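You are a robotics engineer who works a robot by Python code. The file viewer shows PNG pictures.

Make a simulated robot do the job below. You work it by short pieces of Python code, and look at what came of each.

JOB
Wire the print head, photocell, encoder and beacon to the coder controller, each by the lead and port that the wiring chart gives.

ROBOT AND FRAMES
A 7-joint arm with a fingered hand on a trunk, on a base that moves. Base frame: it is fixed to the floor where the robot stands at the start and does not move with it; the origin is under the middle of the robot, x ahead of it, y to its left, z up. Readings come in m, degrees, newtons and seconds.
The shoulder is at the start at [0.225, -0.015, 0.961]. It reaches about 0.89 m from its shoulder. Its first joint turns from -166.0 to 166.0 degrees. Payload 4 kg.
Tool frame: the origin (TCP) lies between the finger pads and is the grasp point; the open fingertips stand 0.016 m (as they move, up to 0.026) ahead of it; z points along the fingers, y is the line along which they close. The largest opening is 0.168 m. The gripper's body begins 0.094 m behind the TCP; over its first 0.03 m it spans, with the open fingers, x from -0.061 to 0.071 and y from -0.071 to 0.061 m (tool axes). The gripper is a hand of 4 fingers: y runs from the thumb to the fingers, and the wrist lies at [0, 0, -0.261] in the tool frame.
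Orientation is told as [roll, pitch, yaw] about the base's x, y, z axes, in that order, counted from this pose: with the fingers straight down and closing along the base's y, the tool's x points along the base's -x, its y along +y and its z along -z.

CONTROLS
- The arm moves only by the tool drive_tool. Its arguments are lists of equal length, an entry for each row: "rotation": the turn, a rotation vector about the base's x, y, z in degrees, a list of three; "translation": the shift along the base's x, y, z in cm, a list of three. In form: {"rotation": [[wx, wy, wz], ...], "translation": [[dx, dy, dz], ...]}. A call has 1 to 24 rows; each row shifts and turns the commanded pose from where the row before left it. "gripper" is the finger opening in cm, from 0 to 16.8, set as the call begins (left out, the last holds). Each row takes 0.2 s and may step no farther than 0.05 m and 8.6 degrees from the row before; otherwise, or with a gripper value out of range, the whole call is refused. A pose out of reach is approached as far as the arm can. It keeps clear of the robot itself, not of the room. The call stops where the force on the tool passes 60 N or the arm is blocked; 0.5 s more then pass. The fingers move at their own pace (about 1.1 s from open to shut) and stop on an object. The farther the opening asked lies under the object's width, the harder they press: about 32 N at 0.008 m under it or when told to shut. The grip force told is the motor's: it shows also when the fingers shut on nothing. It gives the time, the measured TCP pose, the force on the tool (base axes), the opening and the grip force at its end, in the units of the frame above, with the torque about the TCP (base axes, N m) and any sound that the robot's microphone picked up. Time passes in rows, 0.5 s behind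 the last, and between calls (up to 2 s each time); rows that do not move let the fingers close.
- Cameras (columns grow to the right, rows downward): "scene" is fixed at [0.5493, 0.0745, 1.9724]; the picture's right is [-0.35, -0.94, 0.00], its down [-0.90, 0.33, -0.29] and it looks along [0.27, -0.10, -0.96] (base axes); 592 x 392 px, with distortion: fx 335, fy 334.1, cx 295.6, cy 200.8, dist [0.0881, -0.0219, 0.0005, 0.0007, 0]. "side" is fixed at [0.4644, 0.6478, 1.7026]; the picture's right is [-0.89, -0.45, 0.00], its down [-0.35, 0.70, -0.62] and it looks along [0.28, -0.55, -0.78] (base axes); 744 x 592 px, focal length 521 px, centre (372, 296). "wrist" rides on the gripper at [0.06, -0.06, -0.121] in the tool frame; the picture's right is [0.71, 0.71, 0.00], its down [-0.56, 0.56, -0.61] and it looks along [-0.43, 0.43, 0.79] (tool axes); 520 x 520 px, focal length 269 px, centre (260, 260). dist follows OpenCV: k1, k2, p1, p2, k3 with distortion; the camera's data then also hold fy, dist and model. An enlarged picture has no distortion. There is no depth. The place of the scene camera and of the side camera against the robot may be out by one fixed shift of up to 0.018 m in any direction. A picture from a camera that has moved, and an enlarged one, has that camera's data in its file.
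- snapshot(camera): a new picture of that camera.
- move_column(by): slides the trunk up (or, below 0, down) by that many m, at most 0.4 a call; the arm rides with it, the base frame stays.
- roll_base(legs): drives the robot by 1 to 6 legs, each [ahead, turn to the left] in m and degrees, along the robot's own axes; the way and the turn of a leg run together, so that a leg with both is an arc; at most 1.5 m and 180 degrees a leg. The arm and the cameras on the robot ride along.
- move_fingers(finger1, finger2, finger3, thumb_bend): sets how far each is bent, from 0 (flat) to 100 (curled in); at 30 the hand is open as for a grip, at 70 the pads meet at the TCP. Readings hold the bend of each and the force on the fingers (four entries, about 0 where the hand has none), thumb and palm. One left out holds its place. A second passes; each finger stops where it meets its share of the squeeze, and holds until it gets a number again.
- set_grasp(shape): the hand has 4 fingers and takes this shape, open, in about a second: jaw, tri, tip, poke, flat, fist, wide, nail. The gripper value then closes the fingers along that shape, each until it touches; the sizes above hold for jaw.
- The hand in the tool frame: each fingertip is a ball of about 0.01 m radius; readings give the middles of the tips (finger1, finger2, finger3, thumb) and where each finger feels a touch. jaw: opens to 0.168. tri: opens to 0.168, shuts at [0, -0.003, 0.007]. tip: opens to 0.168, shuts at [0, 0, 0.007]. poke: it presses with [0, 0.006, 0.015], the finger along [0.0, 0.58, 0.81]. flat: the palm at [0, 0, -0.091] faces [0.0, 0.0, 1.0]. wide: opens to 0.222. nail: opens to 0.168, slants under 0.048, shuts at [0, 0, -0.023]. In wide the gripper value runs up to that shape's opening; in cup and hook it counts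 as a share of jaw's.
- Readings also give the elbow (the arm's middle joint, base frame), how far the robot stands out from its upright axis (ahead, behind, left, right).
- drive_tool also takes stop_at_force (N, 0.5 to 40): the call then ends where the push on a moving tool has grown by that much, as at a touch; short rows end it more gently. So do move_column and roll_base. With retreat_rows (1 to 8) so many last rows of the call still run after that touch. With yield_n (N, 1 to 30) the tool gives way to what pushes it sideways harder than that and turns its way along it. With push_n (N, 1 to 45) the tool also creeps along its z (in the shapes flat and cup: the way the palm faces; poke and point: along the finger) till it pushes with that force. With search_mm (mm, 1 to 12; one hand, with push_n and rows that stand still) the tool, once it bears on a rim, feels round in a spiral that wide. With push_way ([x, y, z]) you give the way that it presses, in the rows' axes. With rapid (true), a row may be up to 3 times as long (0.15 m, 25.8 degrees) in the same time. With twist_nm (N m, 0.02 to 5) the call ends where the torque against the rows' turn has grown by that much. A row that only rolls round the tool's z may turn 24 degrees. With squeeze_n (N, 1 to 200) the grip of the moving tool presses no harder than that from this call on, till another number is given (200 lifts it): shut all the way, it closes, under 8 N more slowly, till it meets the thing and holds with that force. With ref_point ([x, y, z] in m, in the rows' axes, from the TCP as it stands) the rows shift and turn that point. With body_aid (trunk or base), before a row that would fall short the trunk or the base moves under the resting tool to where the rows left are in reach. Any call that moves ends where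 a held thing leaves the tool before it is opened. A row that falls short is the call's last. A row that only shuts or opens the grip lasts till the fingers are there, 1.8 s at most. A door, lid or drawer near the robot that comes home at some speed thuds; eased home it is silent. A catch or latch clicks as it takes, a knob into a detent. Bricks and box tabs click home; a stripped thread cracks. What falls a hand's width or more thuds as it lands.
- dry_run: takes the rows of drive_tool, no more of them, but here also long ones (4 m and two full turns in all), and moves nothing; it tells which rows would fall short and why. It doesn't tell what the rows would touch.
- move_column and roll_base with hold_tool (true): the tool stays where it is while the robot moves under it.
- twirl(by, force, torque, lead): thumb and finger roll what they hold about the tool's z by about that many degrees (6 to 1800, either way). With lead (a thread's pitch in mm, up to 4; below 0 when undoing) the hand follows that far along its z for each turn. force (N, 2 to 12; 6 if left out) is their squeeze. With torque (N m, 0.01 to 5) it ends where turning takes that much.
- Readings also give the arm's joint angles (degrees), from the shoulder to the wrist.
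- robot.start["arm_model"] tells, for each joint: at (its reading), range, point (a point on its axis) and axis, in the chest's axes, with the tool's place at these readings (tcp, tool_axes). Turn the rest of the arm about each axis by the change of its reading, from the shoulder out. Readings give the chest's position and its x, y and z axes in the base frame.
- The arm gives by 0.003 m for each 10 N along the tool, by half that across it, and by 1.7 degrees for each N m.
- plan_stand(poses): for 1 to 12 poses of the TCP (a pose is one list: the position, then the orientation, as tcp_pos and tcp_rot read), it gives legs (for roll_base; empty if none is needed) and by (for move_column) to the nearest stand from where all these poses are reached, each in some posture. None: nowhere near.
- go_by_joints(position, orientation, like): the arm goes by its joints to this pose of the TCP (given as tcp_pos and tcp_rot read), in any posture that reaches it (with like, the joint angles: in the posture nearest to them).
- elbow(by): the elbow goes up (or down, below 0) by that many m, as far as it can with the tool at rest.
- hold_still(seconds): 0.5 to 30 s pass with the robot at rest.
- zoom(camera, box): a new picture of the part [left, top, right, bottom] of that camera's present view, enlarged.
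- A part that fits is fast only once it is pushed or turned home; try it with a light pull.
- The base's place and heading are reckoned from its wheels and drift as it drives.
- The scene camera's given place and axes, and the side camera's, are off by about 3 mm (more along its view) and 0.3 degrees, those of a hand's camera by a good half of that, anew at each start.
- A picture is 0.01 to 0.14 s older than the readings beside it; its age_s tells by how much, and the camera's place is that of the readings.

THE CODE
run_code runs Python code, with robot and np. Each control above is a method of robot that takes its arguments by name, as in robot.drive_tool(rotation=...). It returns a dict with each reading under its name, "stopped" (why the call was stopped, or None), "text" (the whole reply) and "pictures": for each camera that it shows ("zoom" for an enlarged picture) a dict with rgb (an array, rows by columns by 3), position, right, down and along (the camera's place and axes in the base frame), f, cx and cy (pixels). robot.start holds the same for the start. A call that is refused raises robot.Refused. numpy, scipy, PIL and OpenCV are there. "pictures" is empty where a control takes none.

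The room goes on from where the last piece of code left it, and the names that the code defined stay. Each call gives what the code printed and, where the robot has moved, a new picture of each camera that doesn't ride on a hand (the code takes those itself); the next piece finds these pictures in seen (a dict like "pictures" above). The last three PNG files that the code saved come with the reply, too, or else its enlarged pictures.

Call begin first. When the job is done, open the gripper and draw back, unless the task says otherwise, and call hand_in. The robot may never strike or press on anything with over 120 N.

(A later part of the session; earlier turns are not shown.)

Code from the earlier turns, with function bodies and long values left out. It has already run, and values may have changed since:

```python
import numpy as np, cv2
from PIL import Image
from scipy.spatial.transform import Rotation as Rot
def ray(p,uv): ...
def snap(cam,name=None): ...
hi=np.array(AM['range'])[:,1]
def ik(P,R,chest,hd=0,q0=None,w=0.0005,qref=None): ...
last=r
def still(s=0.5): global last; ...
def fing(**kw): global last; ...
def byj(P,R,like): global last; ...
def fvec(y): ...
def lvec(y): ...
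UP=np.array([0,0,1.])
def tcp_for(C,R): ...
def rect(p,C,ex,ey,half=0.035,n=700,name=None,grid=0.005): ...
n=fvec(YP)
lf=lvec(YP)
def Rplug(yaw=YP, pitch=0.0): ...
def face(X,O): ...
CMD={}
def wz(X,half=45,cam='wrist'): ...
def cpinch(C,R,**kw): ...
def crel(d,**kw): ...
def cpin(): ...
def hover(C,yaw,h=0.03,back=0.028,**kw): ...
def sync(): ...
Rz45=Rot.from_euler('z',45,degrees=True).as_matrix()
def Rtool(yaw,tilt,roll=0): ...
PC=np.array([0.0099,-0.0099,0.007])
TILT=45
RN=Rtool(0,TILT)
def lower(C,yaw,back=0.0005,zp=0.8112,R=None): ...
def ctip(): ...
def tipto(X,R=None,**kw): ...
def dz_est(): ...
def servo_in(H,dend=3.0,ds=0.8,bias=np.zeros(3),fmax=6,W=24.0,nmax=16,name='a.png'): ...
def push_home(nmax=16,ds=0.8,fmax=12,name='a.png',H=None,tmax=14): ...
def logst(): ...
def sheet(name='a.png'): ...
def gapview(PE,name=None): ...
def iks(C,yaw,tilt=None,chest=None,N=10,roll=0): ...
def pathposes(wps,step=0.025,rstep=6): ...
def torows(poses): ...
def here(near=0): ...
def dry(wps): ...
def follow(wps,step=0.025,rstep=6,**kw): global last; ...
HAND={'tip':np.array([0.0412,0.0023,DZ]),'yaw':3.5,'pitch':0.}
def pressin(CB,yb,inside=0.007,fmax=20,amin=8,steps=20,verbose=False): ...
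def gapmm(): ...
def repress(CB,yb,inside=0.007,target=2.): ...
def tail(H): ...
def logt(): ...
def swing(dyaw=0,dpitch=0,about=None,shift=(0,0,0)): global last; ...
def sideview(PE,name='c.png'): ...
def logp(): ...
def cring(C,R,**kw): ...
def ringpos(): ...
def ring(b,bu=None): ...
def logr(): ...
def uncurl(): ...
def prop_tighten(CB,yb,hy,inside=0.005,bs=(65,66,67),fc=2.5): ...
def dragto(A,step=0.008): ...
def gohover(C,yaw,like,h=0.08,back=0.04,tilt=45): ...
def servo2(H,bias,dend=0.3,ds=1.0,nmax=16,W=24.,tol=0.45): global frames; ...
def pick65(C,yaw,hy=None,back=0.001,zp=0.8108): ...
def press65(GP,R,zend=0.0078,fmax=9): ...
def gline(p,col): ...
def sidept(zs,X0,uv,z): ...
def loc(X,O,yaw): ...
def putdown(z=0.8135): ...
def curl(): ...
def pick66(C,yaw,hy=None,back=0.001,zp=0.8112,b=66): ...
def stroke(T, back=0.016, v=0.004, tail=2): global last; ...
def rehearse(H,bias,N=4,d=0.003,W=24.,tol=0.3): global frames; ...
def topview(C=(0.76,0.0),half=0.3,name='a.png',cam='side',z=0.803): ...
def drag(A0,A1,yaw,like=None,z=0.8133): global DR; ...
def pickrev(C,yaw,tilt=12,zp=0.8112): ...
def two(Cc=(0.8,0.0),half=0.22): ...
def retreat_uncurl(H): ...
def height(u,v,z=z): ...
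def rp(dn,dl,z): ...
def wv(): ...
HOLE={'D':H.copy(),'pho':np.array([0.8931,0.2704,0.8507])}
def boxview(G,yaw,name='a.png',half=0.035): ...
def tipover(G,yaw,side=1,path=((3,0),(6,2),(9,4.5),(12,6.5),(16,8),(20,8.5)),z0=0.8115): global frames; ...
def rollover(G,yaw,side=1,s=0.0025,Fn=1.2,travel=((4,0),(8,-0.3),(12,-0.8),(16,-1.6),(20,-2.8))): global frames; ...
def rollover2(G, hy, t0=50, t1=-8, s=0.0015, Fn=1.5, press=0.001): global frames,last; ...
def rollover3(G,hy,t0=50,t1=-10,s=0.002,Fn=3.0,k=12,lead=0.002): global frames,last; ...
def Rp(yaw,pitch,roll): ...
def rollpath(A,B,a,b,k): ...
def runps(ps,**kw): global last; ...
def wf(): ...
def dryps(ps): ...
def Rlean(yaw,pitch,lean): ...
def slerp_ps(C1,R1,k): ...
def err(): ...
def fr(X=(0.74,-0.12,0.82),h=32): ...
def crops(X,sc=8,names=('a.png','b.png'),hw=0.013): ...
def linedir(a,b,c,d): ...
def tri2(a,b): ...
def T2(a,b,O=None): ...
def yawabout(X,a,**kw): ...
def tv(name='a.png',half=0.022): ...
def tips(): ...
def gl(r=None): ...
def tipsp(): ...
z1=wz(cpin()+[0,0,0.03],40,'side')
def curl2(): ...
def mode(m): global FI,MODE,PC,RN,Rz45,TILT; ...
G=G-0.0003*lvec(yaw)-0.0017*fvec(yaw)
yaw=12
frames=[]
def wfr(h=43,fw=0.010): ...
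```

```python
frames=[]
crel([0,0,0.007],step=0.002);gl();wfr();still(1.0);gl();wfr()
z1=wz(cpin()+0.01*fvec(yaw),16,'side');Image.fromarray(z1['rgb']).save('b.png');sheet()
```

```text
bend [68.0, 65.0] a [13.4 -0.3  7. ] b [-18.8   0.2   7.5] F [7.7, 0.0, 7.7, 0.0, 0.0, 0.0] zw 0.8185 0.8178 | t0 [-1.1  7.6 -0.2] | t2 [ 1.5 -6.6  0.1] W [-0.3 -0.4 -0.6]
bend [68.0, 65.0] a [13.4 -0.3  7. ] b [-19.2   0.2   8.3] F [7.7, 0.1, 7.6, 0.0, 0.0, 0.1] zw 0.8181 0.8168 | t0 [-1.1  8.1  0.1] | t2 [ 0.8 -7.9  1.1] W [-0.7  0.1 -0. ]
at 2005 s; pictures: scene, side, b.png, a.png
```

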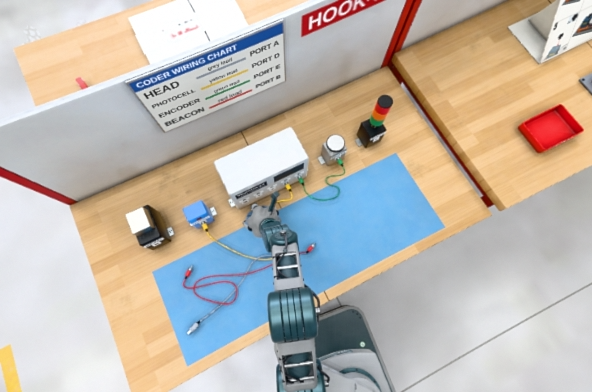

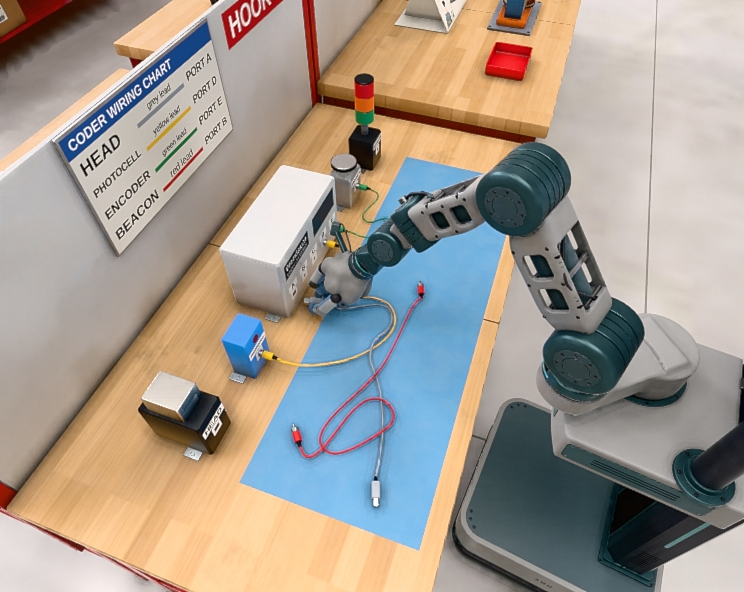

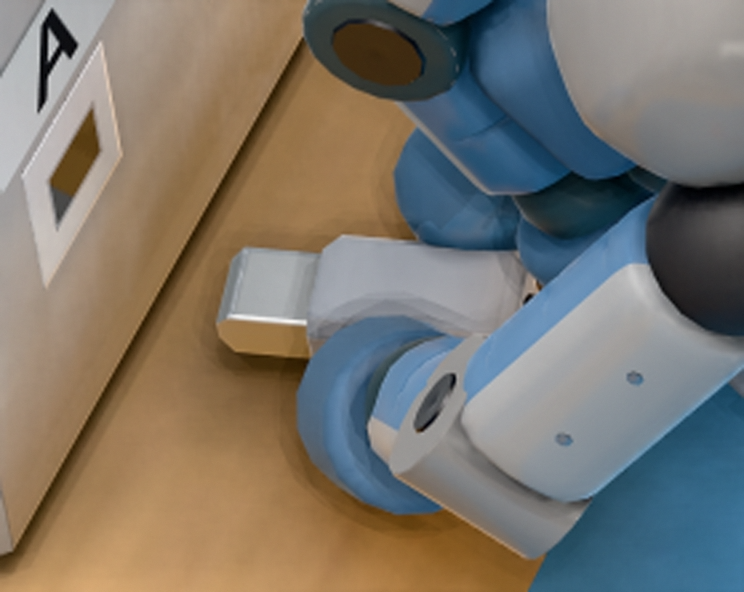

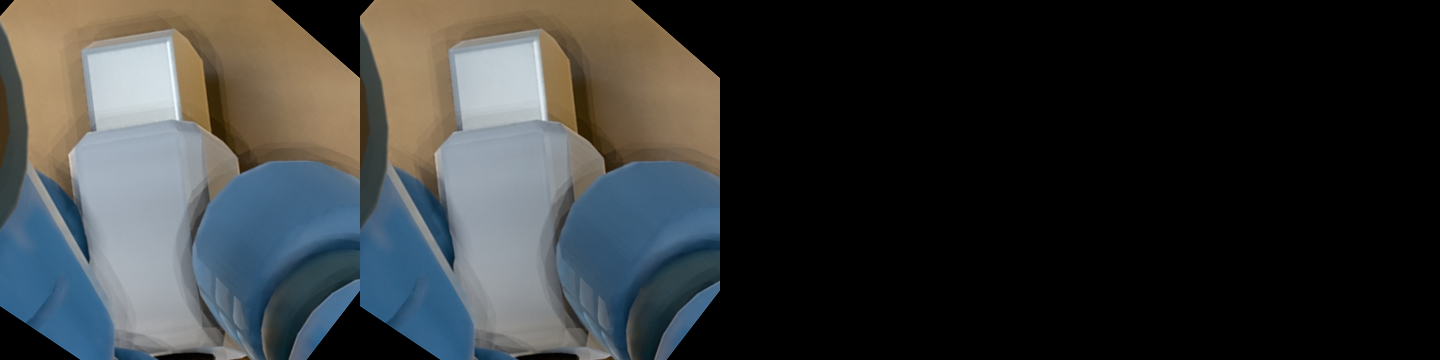

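```python
frames=[]
for b in (69,70,72):
    fing(finger1=b,finger3=b);gl();still(0.7);gl();wfr()
    if last['finger forces'][0]<3 or last['finger forces'][0]>20: break
sheet()
```

```text
bend [66.0, 66.0] a [15.5  0.3  9.2] b [-16.1   0.    9.2] F [9.2, 0.1, 9.2, 0.0, 0.0, 0.0] zw 0.8160 0.8161 | t0 [-0.3  6.2 -0.3] | t2 [ 1.2 -6.5 -0.3] W [-0.6 -0.2 -0.2]
bend [66.0, 66.0] a [15.5  0.3  9.2] b [-16.1   0.    9.2] F [9.3, 0.0, 9.1, 0.0, 0.1, 0.1] zw 0.8160 0.8161 | t0 [-0.7  6.4  0.4] | t2 [ 1.3 -7.3  0.4] W [-0.7  0.5 -0.3]
bend [67.0, 66.0] a [15.5  0.3  9.2] b [-16.1   0.    9.2] F [10.0, 0.0, 10.0, 0.0, 0.1, 0.0] zw 0.8160 0.8161 | t0 [-1.6  7.6  0.9] | t2 [ 2.1 -7.3 -0.5] W [ 0.5 -0.5 -0.2]
bend [67.0, 66.0] a [15.5  0.3  9.2] b [-16.1   0.    9.2] F [10.0, 0.0, 10.0, 0.0, 0.2, 0.1] zw 0.8160 0.8161 | t0 [-1.2  7.7  0.6] | t2 [ 1.3 -7.2  0.1] W [ 0.3  0.9 -0.6]
bend [67.0, 66.0] a [15.5  0.3  9.2] b [-16.2   0.3   8.8] F [8.2, 0.0, 8.2, 0.0, 0.0, 0.0] zw 0.8160 0.8163 | t0 [-1.9  8.3  0.4] | t2 [ 2.2 -7.2 -0.1] W [ 0.4 -0.2  0.3]
bend [67.0, 66.0] a [15.5  0.3  9.2] b [-16.2   0.3   8.8] F [8.2, 0.0, 8.2, 0.1, 0.0, 0.1] zw 0.8160 0.8163 | t0 [-1.5  7.4  0.7] | t2 [ 1.5 -7.8 -0.7] W [-0.5  0.2  0.2]
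at 2009 s; pictures: scene, side, a.png
```

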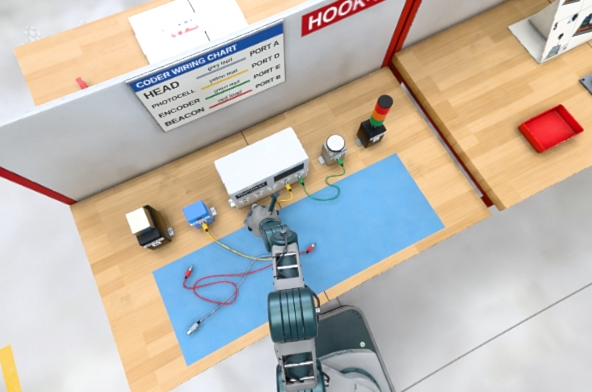

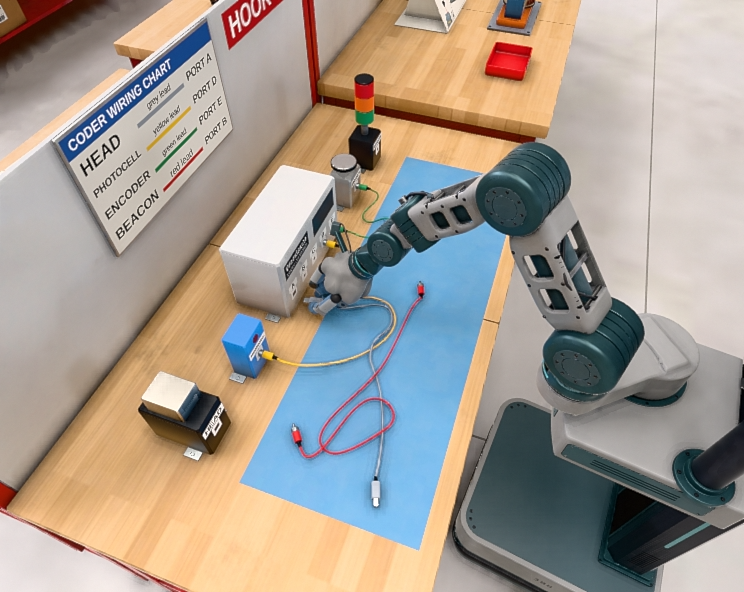

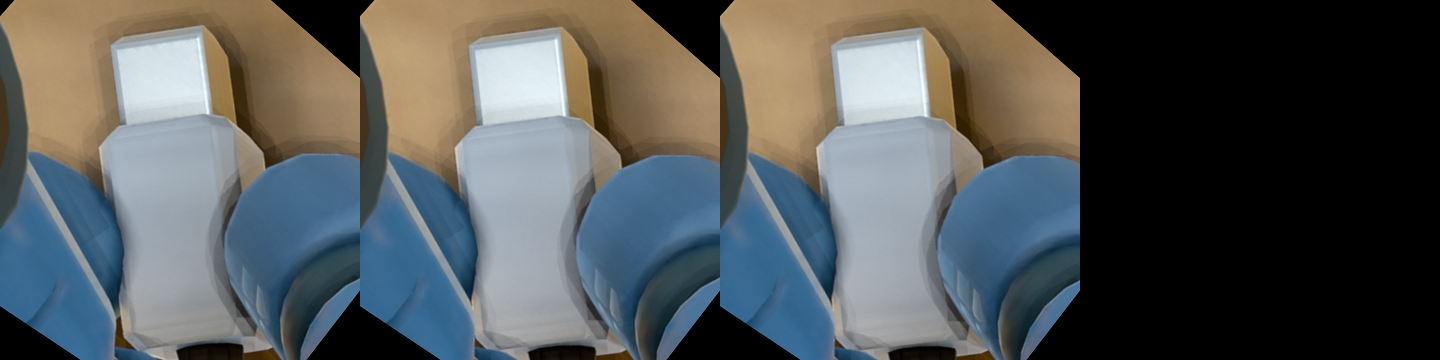

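```python
frames=[]
for sq in (60,200):
    last=robot.drive_tool(rotation=[[0,0,0]],translation=[[0,0,0]],squeeze_n=sq);gl()
    fing(finger1=72,finger3=72);gl();still(0.7);gl();wfr()
    if last['finger forces'][0]<3 or last['finger forces'][0]>14: break
print(last['text'][-500:]);sheet()
```

```text
bend [67.0, 66.0] a [15.5  0.3  9.2] b [-16.2   0.3   8.8] F [8.2, 0.0, 8.1, 0.0, 0.1, 0.0] zw 0.8160 0.8163 | t0 [-1.   7.9  0.9] | t2 [ 2.4 -6.9 -0.7] W [-1.  1. -0.]
bend [67.0, 66.0] a [14.6 -0.2  7.9] b [-17.5  -0.1   8.7] F [8.7, 0.0, 8.7, 0.0, 0.0, 0.0] zw 0.8173 0.8166 | t0 [-0.8  7.1 -0.9] | t2 [ 0.4 -7.6  0.4] W [ 0.1 -0.4  0.2]
bend [67.0, 66.0] a [14.6 -0.2  7.9] b [-17.5  -0.1   8.7] F [8.7, 0.0, 8.8, 0.1, 0.0, 0.0] zw 0.8173 0.8166 | t0 [-0.9  6.5 -0.9] | t2 [ 0.3 -7.3  0.6] W [ 0.  -0.8  0.6]
bend [67.0, 66.0] a [14.6 -0.2  7.9] b [-17.5  -0.1   8.7] F [8.8, 0.0, 8.6, 0.1, 0.0, 0.1] zw 0.8173 0.8166 | t0 [-0.6  6.3 -0.6] | t2 [ 0.6 -7.5  0.7] W [ 0.1  0.9 -0.3]
bend [67.0, 66.0] a [14.7  0.4  7.9] b [-17.5  -0.1   8.7] F [8.9, 0.0, 8.9, 0.0, 0.0, 0.0] zw 0.8170 0.8166 | t0 [-0.6  6.5 -0.9] | t2 [ 1.3 -7.1  0.6] W [ 0.3  0.  -0.5]
bend [67.0, 66.0] a [14.7  0.4  7.9] b [-17.5  -0.1   8.7] F [9.0, 0.0, 8.9, 0.0, 0.0, 0.0] zw 0.8170 0.8166 | t0 [-0.4  6.2 -0. ] | t2 [ 0.7 -7.5  0.9] W [-0.6  0.5 -0.3]
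, [0.0001, -0.0186, -0.0542], [-0.0175, -0.0001, 0.0087], [-0.0002, 0.0211, -0.0221]]
touch: [[0.0085, 0.0007, 0.0077], -, [-0.01, -0.0012, 0.0084], -]
joint angles: [-47.2, 60.0, 32.1, 112.0, -14.4, 2.6, 160.0]
elbow: [0.5246, 0.0834, 1.245]
trunk travel left (down, up): [-0.525, 0.065]
robot x, y, heading: [0.1884, 0.0012, -0.3]
stands out: [0.706, 0.255, 0.267, 0.267]
chest position: [0.1872, -0.0008, 1.0415]
chest axes: [[1.0, -0.0027, -0.0001], [0.0027, 1.0, -0.0001], [0.0001, 0.0001, 1.0]]
at 2013 s; pictures: scene, side, a.png
```

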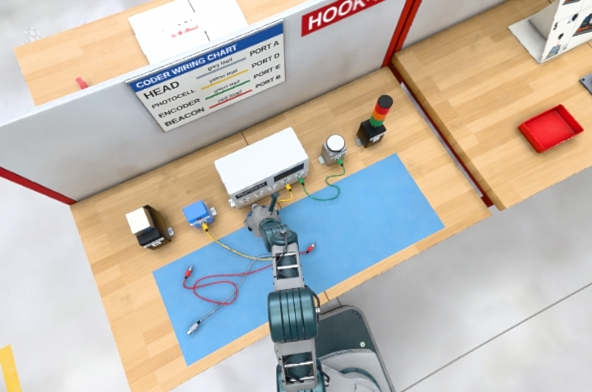

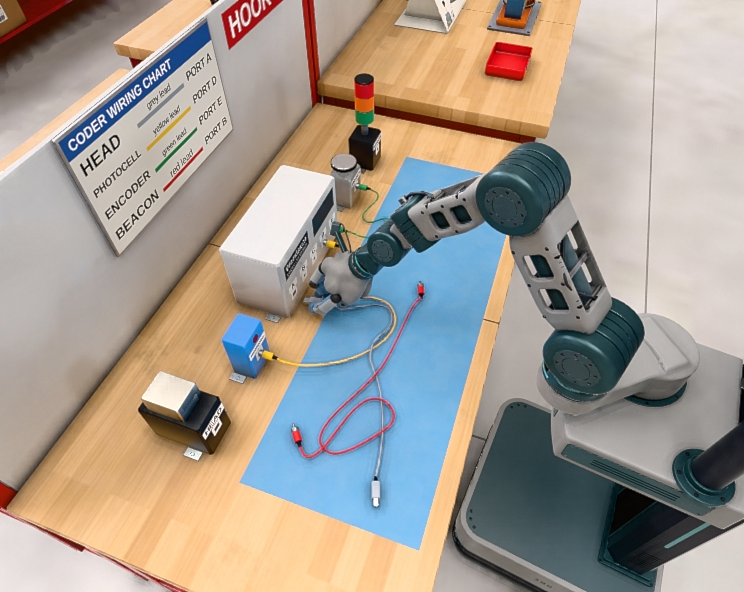

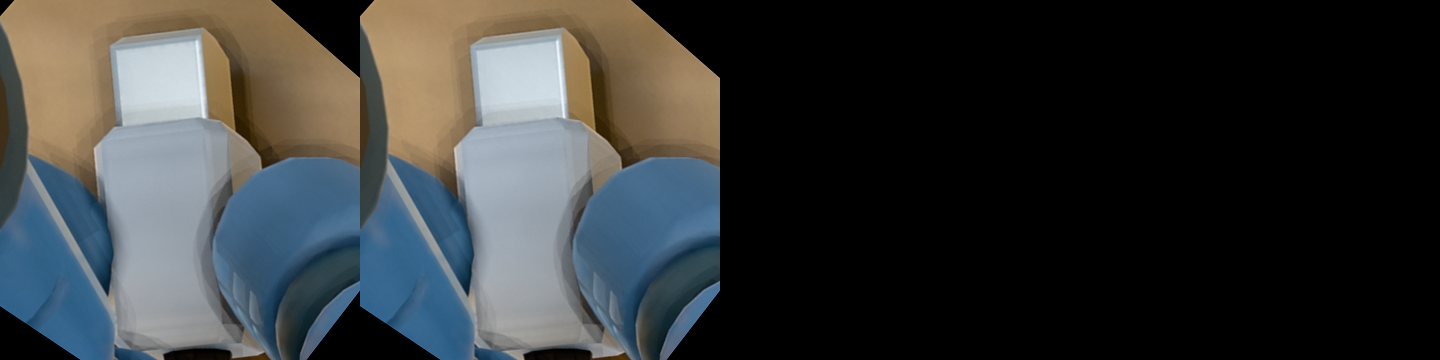

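```python
PE=HOLE['A2'].copy()
HAND.update(tip=RN@PC+np.array([0.028,0.003,-0.005]),yaw=3.,pitch=0.,roll=0.)
crel(-0.012*n+0.015*UP,step=0.004)
tipto(PE-0.02*n,step=0.005,rstep=2);sync();gl();err();print(last['joint angles'])
V=crops(ctip()-0.005*n,hw=0.016)
```

```text
bend [67.0, 66.0] a [14.7  0.4  7.9] b [-15.7   0.1   8.9] F [8.8, 0.0, 8.8, 0.0, 0.1, 0.0] zw 0.8531 0.8526 | t0 [ 0.4  6.7 -1.3] | t2 [ 1.4 -5.5  0.4] W [-0.1 -0.6  0. ]
pinch [0.8654 0.1093 0.8541] dP [-0.   0.9 -0.5] dR [ 0.2  0.  -0.2]
[-52.7, 59.1, 25.7, 113.1, -6.3, 5.6, 172.3]
at 2017 s; pictures: scene, side, a.png, b.png
```

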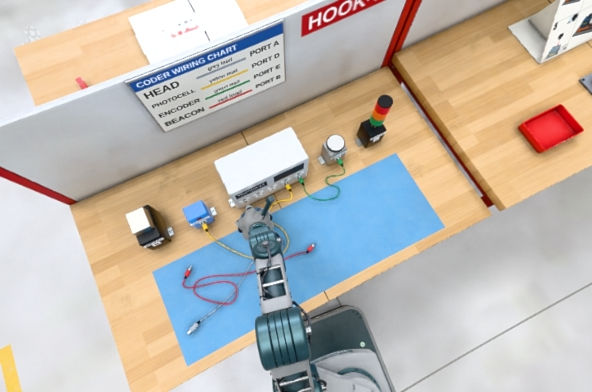

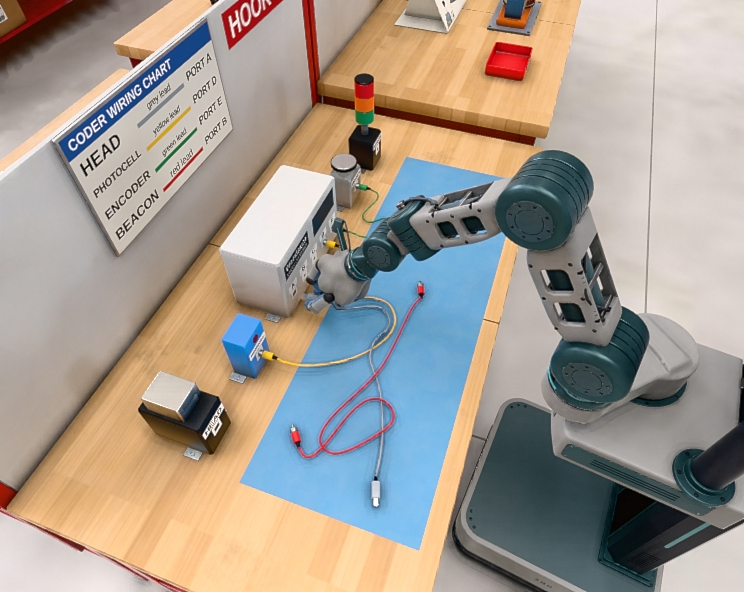

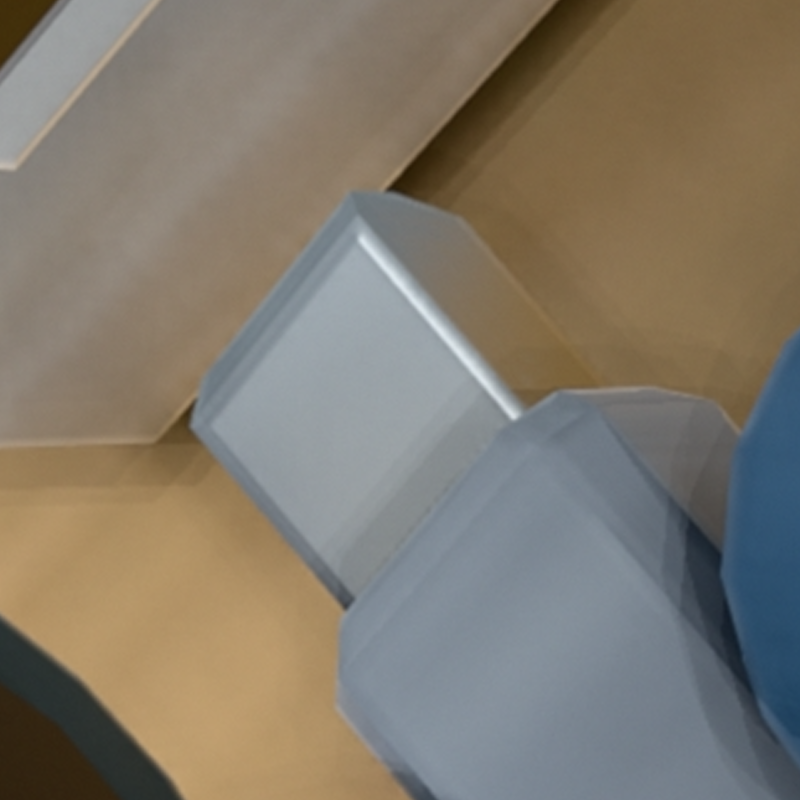

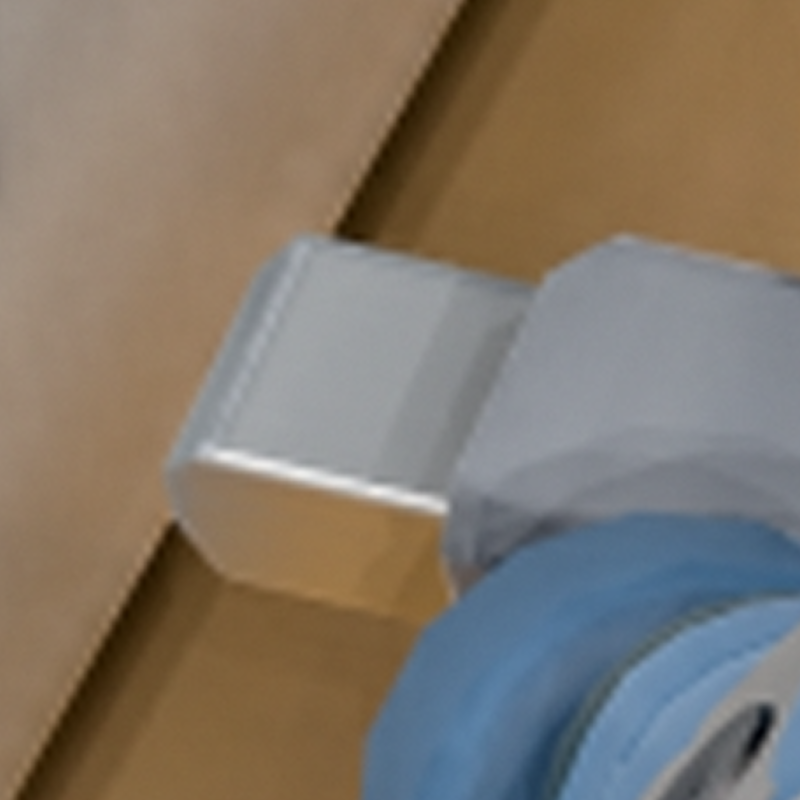

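```python
def fittip(wFL,wFR,wL2,wR2,sFL,sFR,sA,sB,update=True):
    A,B=tri2(wFL,sFL);C,D=tri2(wFR,sFR)
    print('FL',face(A,ctip()),'miss',face(B,A),'FR',face(C,ctip()),'miss',face(D,C),'width',round(1000*np.linalg.norm(A-C),2))
    v=linedir(wFL,wL2,sA,sB);v2=linedir(wFR,wR2,sA,sB);v=(v+v2);v/=np.linalg.norm(v)
    n1=np.cross(ray(V[0],wFL)[1],ray(V[0],wFR)[1]);e=np.cross(n1,v);e/=np.linalg.norm(e);e*=np.sign(e@lf)
    e2=(A-C)-v*((A-C)@v);e2/=np.linalg.norm(e2)
    print('yaw %.1f pitch up %.1f roll(left up) %.1f / %.1f'%(np.degrees(np.arctan2(v[1],v[0])),np.degrees(np.arcsin(v[2])),np.degrees(np.arcsin(e[2])),np.degrees(np.arcsin(e2[2]))))
    e=e+e2;e/=np.linalg.norm(e);u=np.cross(v,e);Xt=(A+C)/2+0.0016*v-0.0038*u
    if update:
        Q=RN@CMD['R'].T;HAND['tip']=Q@(Xt-CMD['P']);y,p,r=Rot.from_matrix(Q@np.c_[v,e,u]).as_euler('ZYX',degrees=True)
        HAND.update(yaw=y,pitch=-p,roll=r);print(HAND,'rel pinch',np.round(1000*(HAND['tip']-RN@PC),1))
    return Xt
Xt=fittip((216,425),(358,240),(354,593),(512,420),(208,447),(316,253),(203,454),(446,506))
```

```text
FL [-0.7  6.3  1.8] miss [1.  0.  0.4] FR [-0.2 -3.9  2.5] miss [0.3 0.  0.1] width 10.16
yaw 9.9 pitch up -2.9 roll(left up) -4.0 / -4.3
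{'tip': array([ 0.033 ,  0.004 , -0.0124]), 'yaw': np.float64(6.0746053120703465), 'pitch': np.float64(-2.8549786769089316), 'roll': np.float64(-4.146043193784459)} rel pinch [28.9  4.  -6.7]
at 2017 s; pictures: none, as the robot has not moved
```

```python
chs=np.array(last['chest position']);q0=np.array(last['joint angles'])
R=Rplug()
for X in (PE-0.045*n,PE+0.012*n):
    P=X-R@RN.T@HAND['tip']
    for j5 in (10,30,50):
        qr=q0.copy();qr[6]-=j5-qr[4];qr[4]=j5
        q,e=ik(P,R,chs,0,qr,w=0.002,qref=qr);print(j5,np.round(q),round(e,4))
```

```text
10 [-66.  79.  28. 112. -12.   3. 172.] 0.0023
30 [-66.  79.  28. 112. -12.   3. 172.] 0.0023
50 [-66.  79.  28. 112. -12.   3. 172.] 0.0023
10 [-64.  75.  35.  99. -12.   7. 172.] 0.0125
30 [-64.  75.  35.  99. -12.   7. 172.] 0.0125
50 [-64.  75.  35.  99. -12.   7. 172.] 0.0125
at 2017 s; pictures: none, as the robot has not moved
```

```python
X=PE+0.013*n;P=X-R@RN.T@HAND['tip']
hi0=hi.copy()
for cz in (0.80,0.88,0.96,1.04,1.10):
    out=[]
    for j7 in (170,160,150,140):
        hi[6]=j7;best=None
        for st in (q0,np.array([-70,95,30,110,-30,0,j7]),np.array([-60,120,40,110,-50,-20,j7]),np.array([-30,40,50,100,0,30,j7])):
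            q,e=ik(P,R,np.array([chs[0],chs[1],cz]),0,np.minimum(st,hi-1),w=0.0002)
            if best is None or e<best[1]: best=(q,e)
        out.append((np.round(best[0]).tolist(),round(best[1],4)))
    hi[:]=hi0;print(cz,out)
```

```text
0.8 [([-86.0, 88.0, 60.0, 2.0, 10.0, 81.0, 170.0], np.float64(0.0253)), ([-81.0, 82.0, 59.0, 2.0, 22.0, 84.0, 160.0], np.float64(0.0264)), ([-53.0, 47.0, 54.0, 2.0, 84.0, 90.0, 103.0], np.float64(0.0156)), ([-53.0, 47.0, 54.0, 2.0, 84.0, 90.0, 103.0], np.float64(0.0156))]
0.88 [([-67.0, 75.0, 22.0, 85.0, -7.0, 33.0, 170.0], np.float64(0.0369)), ([-93.0, 93.0, 68.0, 2.0, 21.0, 75.0, 160.0], np.float64(0.036)), ([-86.0, 84.0, 66.0, 2.0, 33.0, 78.0, 150.0], np.float64(0.0409)), ([-79.0, 75.0, 65.0, 2.0, 45.0, 81.0, 140.0], np.float64(0.044))]
0.96 [([-62.0, 74.0, 25.0, 98.0, -13.0, 17.0, 170.0], np.float64(0.0276)), ([-56.0, 73.0, 22.0, 108.0, -21.0, 8.0, 160.0], np.float64(0.0574)), ([-48.0, 70.0, 20.0, 120.0, -31.0, -4.0, 150.0], np.float64(0.0824)), ([-40.0, 66.0, 22.0, 130.0, -40.0, -16.0, 140.0], np.float64(0.1019))]
1.04 [([-62.0, 74.0, 35.0, 101.0, -14.0, 6.0, 170.0], np.float64(0.0186)), ([-54.0, 71.0, 32.0, 110.0, -21.0, -3.0, 160.0], np.float64(0.0449)), ([-46.0, 67.0, 32.0, 120.0, -29.0, -13.0, 150.0], np.float64(0.0669)), ([-38.0, 62.0, 34.0, 128.0, -38.0, -24.0, 140.0], np.float64(0.0843))]
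1.1 [([-62.0, 74.0, 44.0, 99.0, -13.0, -1.0, 170.0], np.float64(0.0134)), ([-53.0, 69.0, 42.0, 109.0, -21.0, -9.0, 160.0], np.float64(0.0376)), ([-45.0, 65.0, 42.0, 117.0, -29.0, -19.0, 150.0], np.float64(0.0578)), ([-37.0, 59.0, 44.0, 125.0, -37.0, -29.0, 140.0], np.float64(0.074))]
at 2017 s; pictures: none, as the robot has not moved
```

```python
qm=np.array([36,-69,32,106,16,4,-161.])
for cz in (0.96,1.04,1.10):
  for nm,C in (('pick',[0.86,0.095,0.812]),('in',PE-0.015*n+0.005*UP)):
    o=[]
    for yw in (-2,7,14):
        R=Rtool(yw,38);q,e=ik(tcp_for(C,R),R,np.array([chs[0],chs[1],cz]),0,qm);o.append((np.round(q).tolist(),round(float(e),4)))
    print(cz,nm,o)
```

```text
0.96 pick [([33.0, -70.0, 23.0, 110.0, 23.0, 14.0, -154.0], 0.0), ([40.0, -73.0, 23.0, 109.0, 16.0, 12.0, -163.0], 0.0), ([45.0, -74.0, 24.0, 107.0, 9.0, 11.0, -170.0], 0.0)]
0.96 in [([26.0, -61.0, 23.0, 101.0, 23.0, 23.0, -159.0], 0.0), ([34.0, -65.0, 23.0, 99.0, 16.0, 21.0, -166.0], 0.0), ([46.0, -75.0, 28.0, 91.0, 10.0, 23.0, -172.0], 0.0001)]
1.04 pick [([34.0, -70.0, 35.0, 112.0, 23.0, 2.0, -149.0], 0.0), ([40.0, -73.0, 35.0, 111.0, 15.0, -0.0, -159.0], 0.0), ([46.0, -75.0, 36.0, 108.0, 9.0, -1.0, -168.0], 0.0)]
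1.04 in [([28.0, -63.0, 32.0, 103.0, 22.0, 11.0, -154.0], 0.0), ([36.0, -67.0, 33.0, 102.0, 15.0, 9.0, -163.0], 0.0), ([42.0, -70.0, 35.0, 99.0, 9.0, 9.0, -170.0], 0.0)]
1.1 pick [([32.0, -68.0, 44.0, 111.0, 23.0, -6.0, -146.0], 0.0), ([39.0, -71.0, 44.0, 109.0, 16.0, -9.0, -157.0], 0.0), ([45.0, -74.0, 45.0, 107.0, 9.0, -9.0, -166.0], 0.0)]
1.1 in [([28.0, -62.0, 41.0, 103.0, 21.0, 3.0, -151.0], 0.0), ([35.0, -67.0, 42.0, 102.0, 15.0, 1.0, -161.0], 0.0), ([42.0, -70.0, 43.0, 98.0, 9.0, 1.0, -169.0], 0.0)]
at 2017 s; pictures: none, as the robot has not moved
```

```python
HAND.update(yaw=6.,pitch=-2.,roll=-2.)
Rd=Rtool(1,TILT)
cpinch([0.852,0.100,0.835],Rtool(2,TILT),step=0.005,rstep=2);err();print(last['joint angles'])
cpinch([0.852,0.100,0.8135],Rtool(2,TILT),step=0.003);gl();err()
fing(finger1=63,finger3=63);gl()
cpinch([0.848,0.100,0.85],Rtool(2,TILT),step=0.005)
z=boxview(np.array([0.855,0.10,0.8137]),5)
cpinch([0.78,0.07,0.95],Rtool(5,TILT),step=0.025);cpinch([0.70,0.02,1.08],Rtool(5,TILT),step=0.03)
print(last['joint angles'])
```

```text
pinch [0.8523 0.098  0.8351] dP [ 0.3 -2.1  0.1] dR [0.2 0.1 0.2]
[-53.3, 61.0, 26.7, 116.7, -6.0, 1.1, 172.2]
bend [67.0, 66.0] a [14.7  0.4  7.9] b [-15.5  -0.7   8.4] F [9.0, 0.0, 10.9, 0.0, 0.1, 0.0] zw 0.8129 0.8133 | t0 [-0.7  6.9 -0.4] | t2 [ 1.7 -4.6 -2.7] W [0.1 0.4 1.8]
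pinch [0.8512 0.0997 0.8139] dP [-0.8 -0.4  0.4] dR [0.2 0.  0.1]
bend [63.0, 65.0] a [22.5 -0.2  7.2] b [-18.    0.   10.8] F [0.0, 0.1, 3.8, 0.1, 0.0, 0.1] zw 0.8145 0.8118 | t2 [  3.1   0.5 -11. ] W [0.  1.3 4.2]
[-41.3, 86.8, -24.6, 122.0, -43.5, 48.9, 171.1]
at 2027 s; pictures: scene, side, a.png
```

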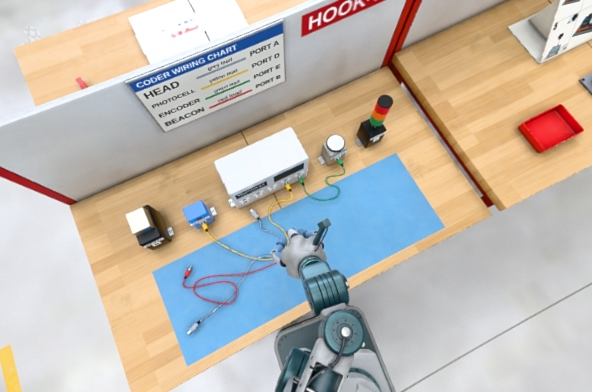

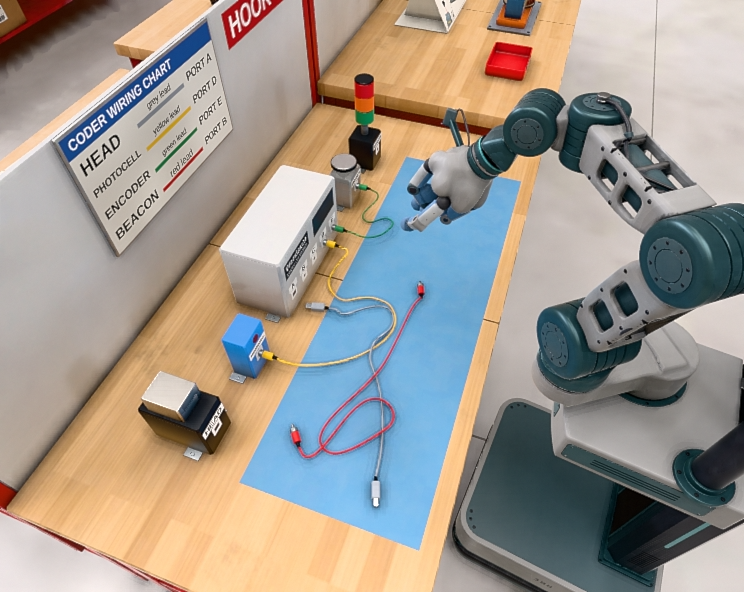

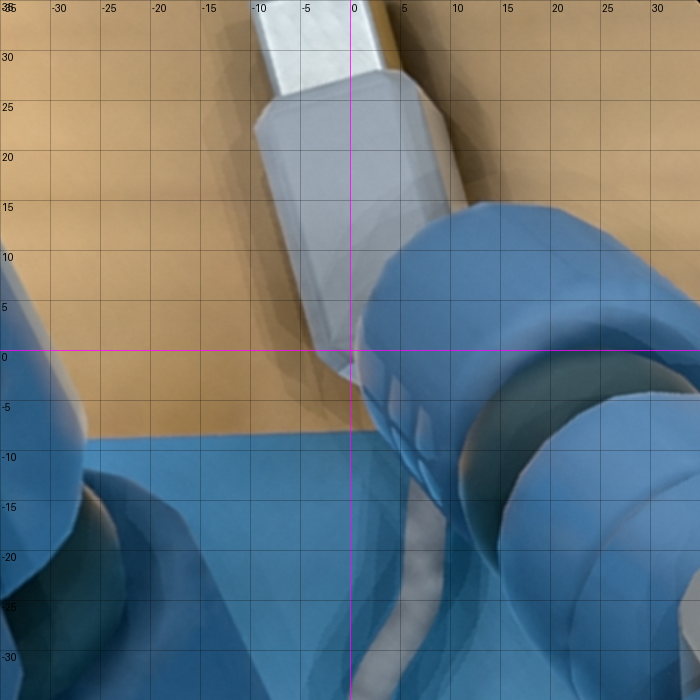

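```python
G=np.array([0.868,0.1005,0.807]);yaw=13
Rm_=Rtool(0,TILT);Pm=tcp_for([0.72,0.03,1.05],Rm_)
byj(Pm,Rm_,qm);CMD['P'],CMD['R']=Pm,Rm_;print(last['joint angles'],last['stopped'],last['chest position']);err()
if last['joint angles'][1]<0:
    cpinch([0.80,0.08,0.92],Rtool(5,TILT),step=0.025)
    hover(G,yaw,h=0.04,back=0.035,step=0.012);sync();err();print(last['joint angles'])
    z=boxview(G+[0,0,0.0067],yaw)
```

```text
[43.4, -90.3, -15.0, 120.5, 35.2, 42.5, -164.7] None [0.1871, -0.0011, 1.0418]
pinch [0.7196 0.0311 1.0488] dP [-0.4  1.1 -1.2] dR [0.2 0.2 0.1]
pinch [0.8343 0.0929 0.8471] dP [0.4 0.3 0.1] dR [-0.1  0.2  0.2]
[45.5, -76.9, 27.1, 112.7, 10.5, 5.7, -166.3]
at 2038 s; pictures: scene, side, a.png
```

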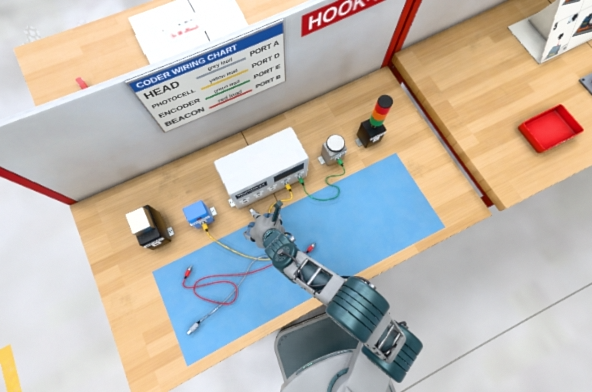

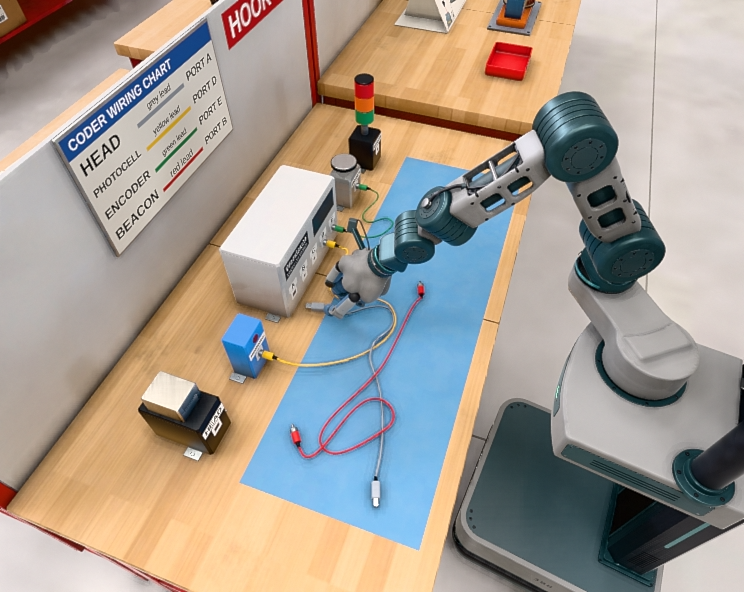

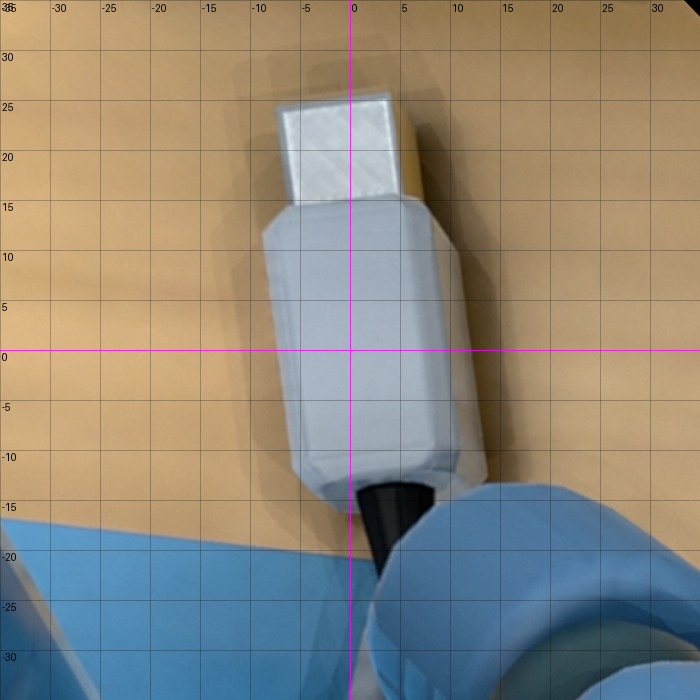

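```python
G=G-0.0012*lvec(yaw)+0.001*fvec(yaw);yaw=20
fing(finger1=63,finger3=63)
lower(G,yaw,back=0.004,zp=0.8122,R=Rtool(17,TILT));err();print(last['joint angles'])
frames=[];wfr()
fing(finger1=65,finger3=65);gl();wfr()
crel([0,0,-0.0007]);fing(finger1=69,finger3=69);gl();wfr()
crel([0,0,0.007],step=0.002);gl();fing(finger1=70,finger3=70);gl();wfr();sheet()
```

```text
offset [ 0.2  0.1 -0. ] [0.4 0.9 0.6]
bend [63.0, 63.0] a [24.6  0.2  6.9] b [-23.6   0.1   6.8] F [0.0, 0.0, 0.1, 0.1, 0.0, 0.0] zw 0.8113 0.8116 W [1.2 0.1 0.2]
pinch [0.8646 0.0971 0.8114] dP [-0.9 -1.1 -0.8] dR [0.1 0.2 0.2]
[44.1, -70.9, 35.7, 106.3, 5.5, 2.5, -172.4]
bend [65.0, 65.0] a [19.7  0.1  7. ] b [-20.1  -0.3   6.2] F [0.0, 0.0, 0.1, 0.1, 0.0, 0.0] zw 0.8113 0.8123 W [0.9 0.2 0.5]
bend [66.0, 66.0] a [14.3 -1.   9.6] b [-16.   -0.3  10.2] F [10.3, 0.0, 11.8, 0.0, 0.1, 0.0] zw 0.8120 0.8112 | t0 [-1.2  4.8 -2.1] | t2 [ 1.  -5.2 -4. ] W [-1.1 -0.2  6.8]
bend [66.0, 67.0] a [18.2  0.2  8.3] b [-14.   -0.5   6.5] F [6.9, 0.1, 7.1, 0.0, 0.1, 0.0] zw 0.8175 0.8195 | t0 [-1.4  8.8  1.3] | t2 [ 0.1 -6.8 -2.4] W [-0.4  0.5  0.1]
bend [64.0, 67.0] a [18.9 -0.1 12.6] b [-12.9   0.5  10.2] F [7.2, 0.0, 7.1, 0.0, 0.2, 0.1] zw 0.8141 0.8158 | t0 [-0.4  8.2  1.3] | t2 [ 0.7 -7.  -0.8] W [ 0.4  0.3 -0.1]
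at 2050 s; pictures: scene, side, a.png
```

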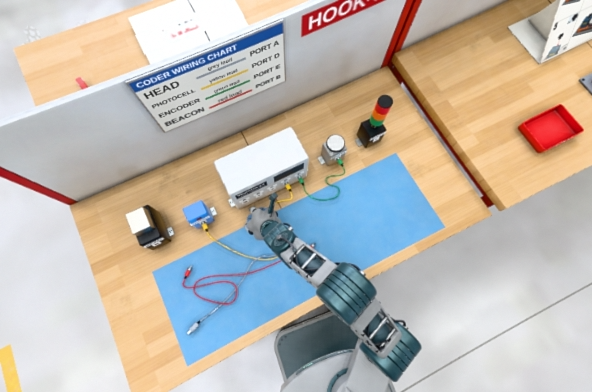

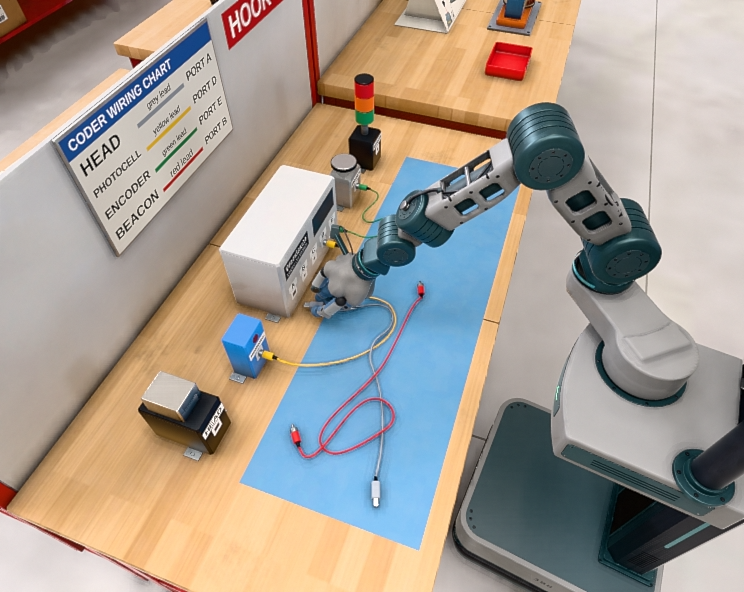

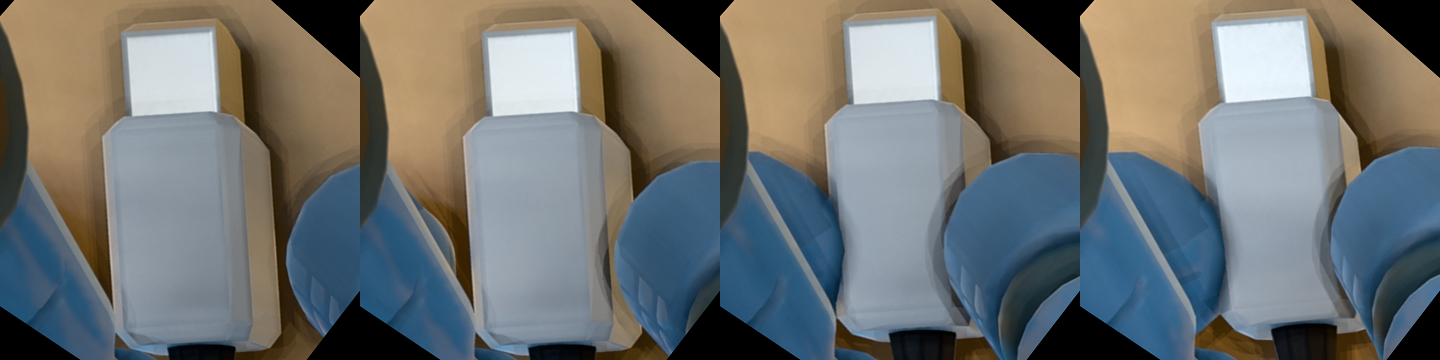

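```python
HAND.update(tip=RN@PC+np.array([0.031,-0.002,-0.008]),yaw=4.,pitch=0.,roll=3.)
crel(-0.010*n+0.015*UP,step=0.004)
tipto(PE-0.02*n,step=0.005,rstep=2);sync();gl();err();print(last['joint angles'])
V=crops(ctip()-0.005*n,hw=0.016)
```

```text
bend [64.0, 67.0] a [18.9 -0.1 12.6] b [-12.9   0.5  10.2] F [7.4, 0.1, 7.3, 0.0, 0.1, 0.1] zw 0.8542 0.8541 | t0 [-1.   7.7  1.1] | t2 [ 1.1 -6.6 -0.3] W [-0.3  0.7 -1.1]
pinch [0.8629 0.1135 0.8577] dP [ 0.9 -0.6  0.2] dR [-0.   0.1  0.1]
[35.2, -73.3, 30.2, 105.5, 22.4, 13.7, -157.3]
at 2053 s; pictures: scene, side, a.png, b.png
```

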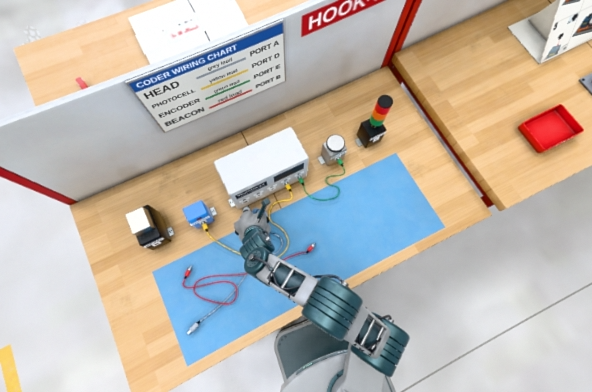

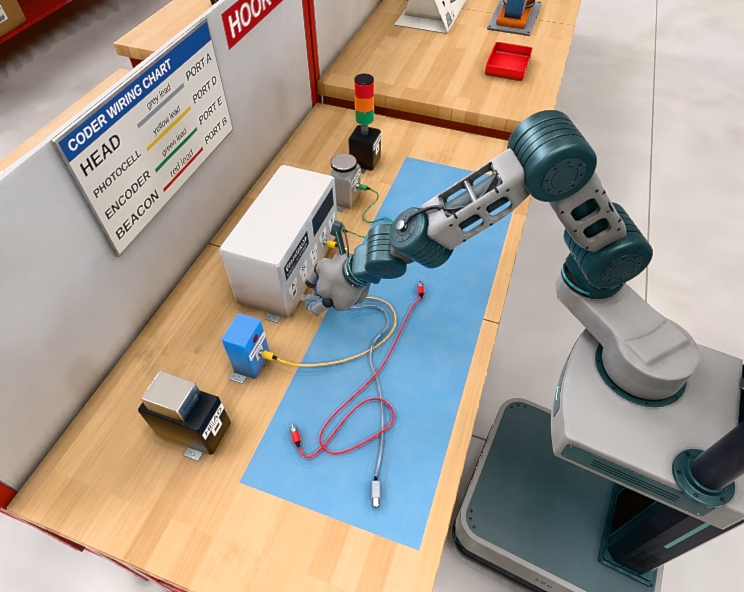

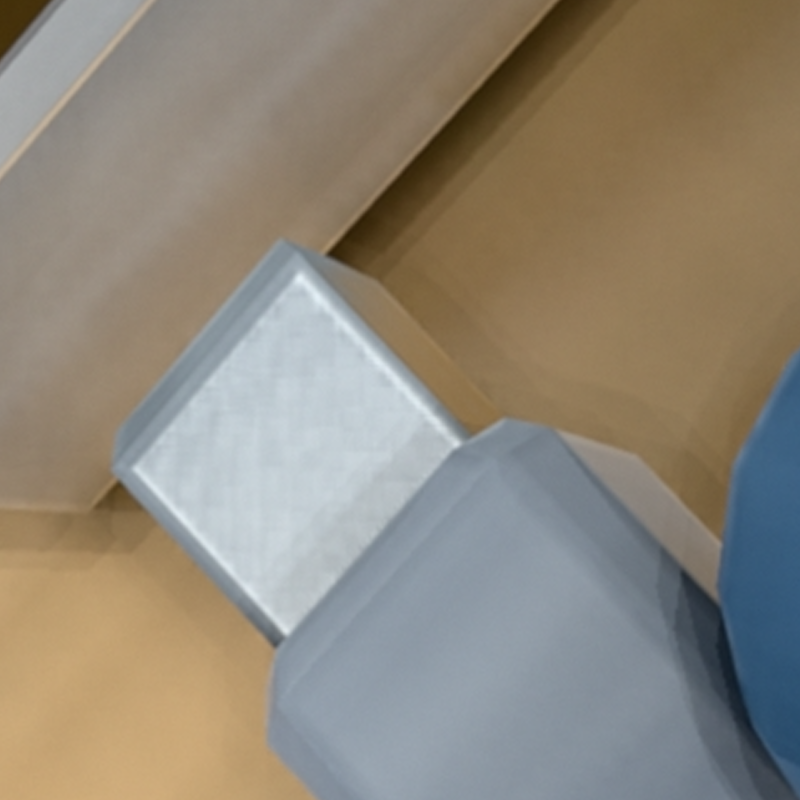

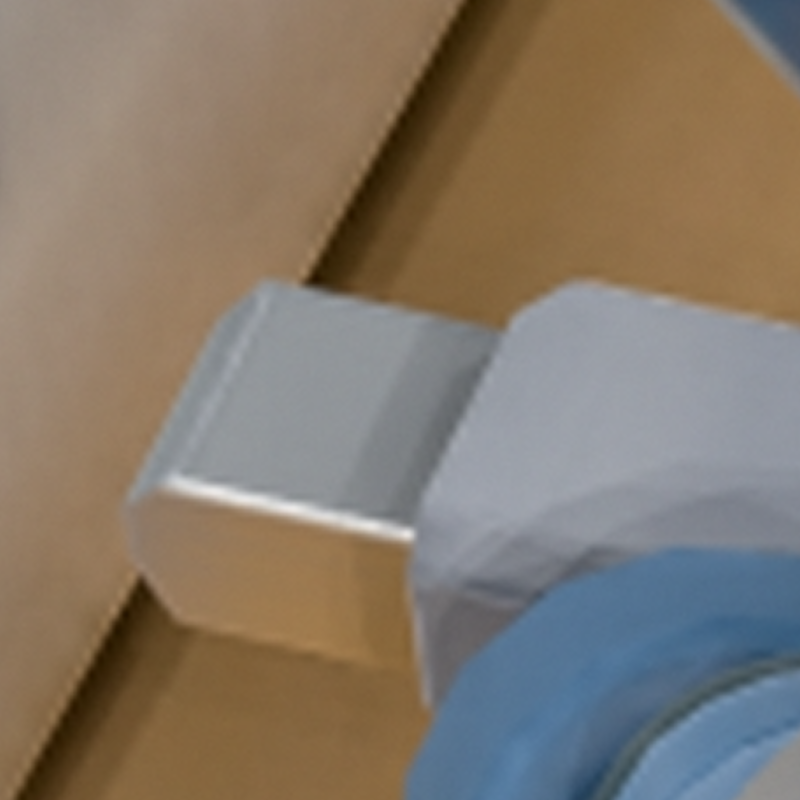

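```python
Xt=fittip((137,468),(299,275),(289,634),(458,446),(170,476),(274,292),(166,483),(412,535))
tipto(PE-0.016*n,step=0.003,rstep=2);sync();tipto(PE-0.007*n,step=0.003);gl();err();print(last['joint angles'])
V=crops(PE-0.006*n,hw=0.018)
```

```text
FL [-0.2  9.2  3.6] miss [0.6 0.  0.3] FR [ 0.4 -1.1  3.2] miss [0.3 0.  0.1] width 10.29
yaw 10.8 pitch up -1.8 roll(left up) 3.2 / 2.1
{'tip': array([ 0.0363,  0.0025, -0.0139]), 'yaw': np.float64(8.081284948939446), 'pitch': np.float64(-1.6185577568883605), 'roll': np.float64(5.663042898159779)} rel pinch [32.2  2.5 -8.2]
bend [64.0, 67.0] a [18.9 -0.1 12.6] b [-12.9   0.5  10.2] F [7.3, 0.0, 7.4, 0.1, 0.1, 0.1] zw 0.8534 0.8521 | t0 [-0.9  7.2  1.1] | t2 [ 0.8 -6.6  0.1] W [ 1.2  1.1 -0.4]
pinch [0.8724 0.1148 0.856 ] dP [-1.1  1.1 -0.7] dR [0.2 0.1 0.2]
[32.0, -72.7, 32.8, 103.7, 28.7, 13.7, -154.4]
at 2056 s; pictures: scene, side, a.png, b.png
```

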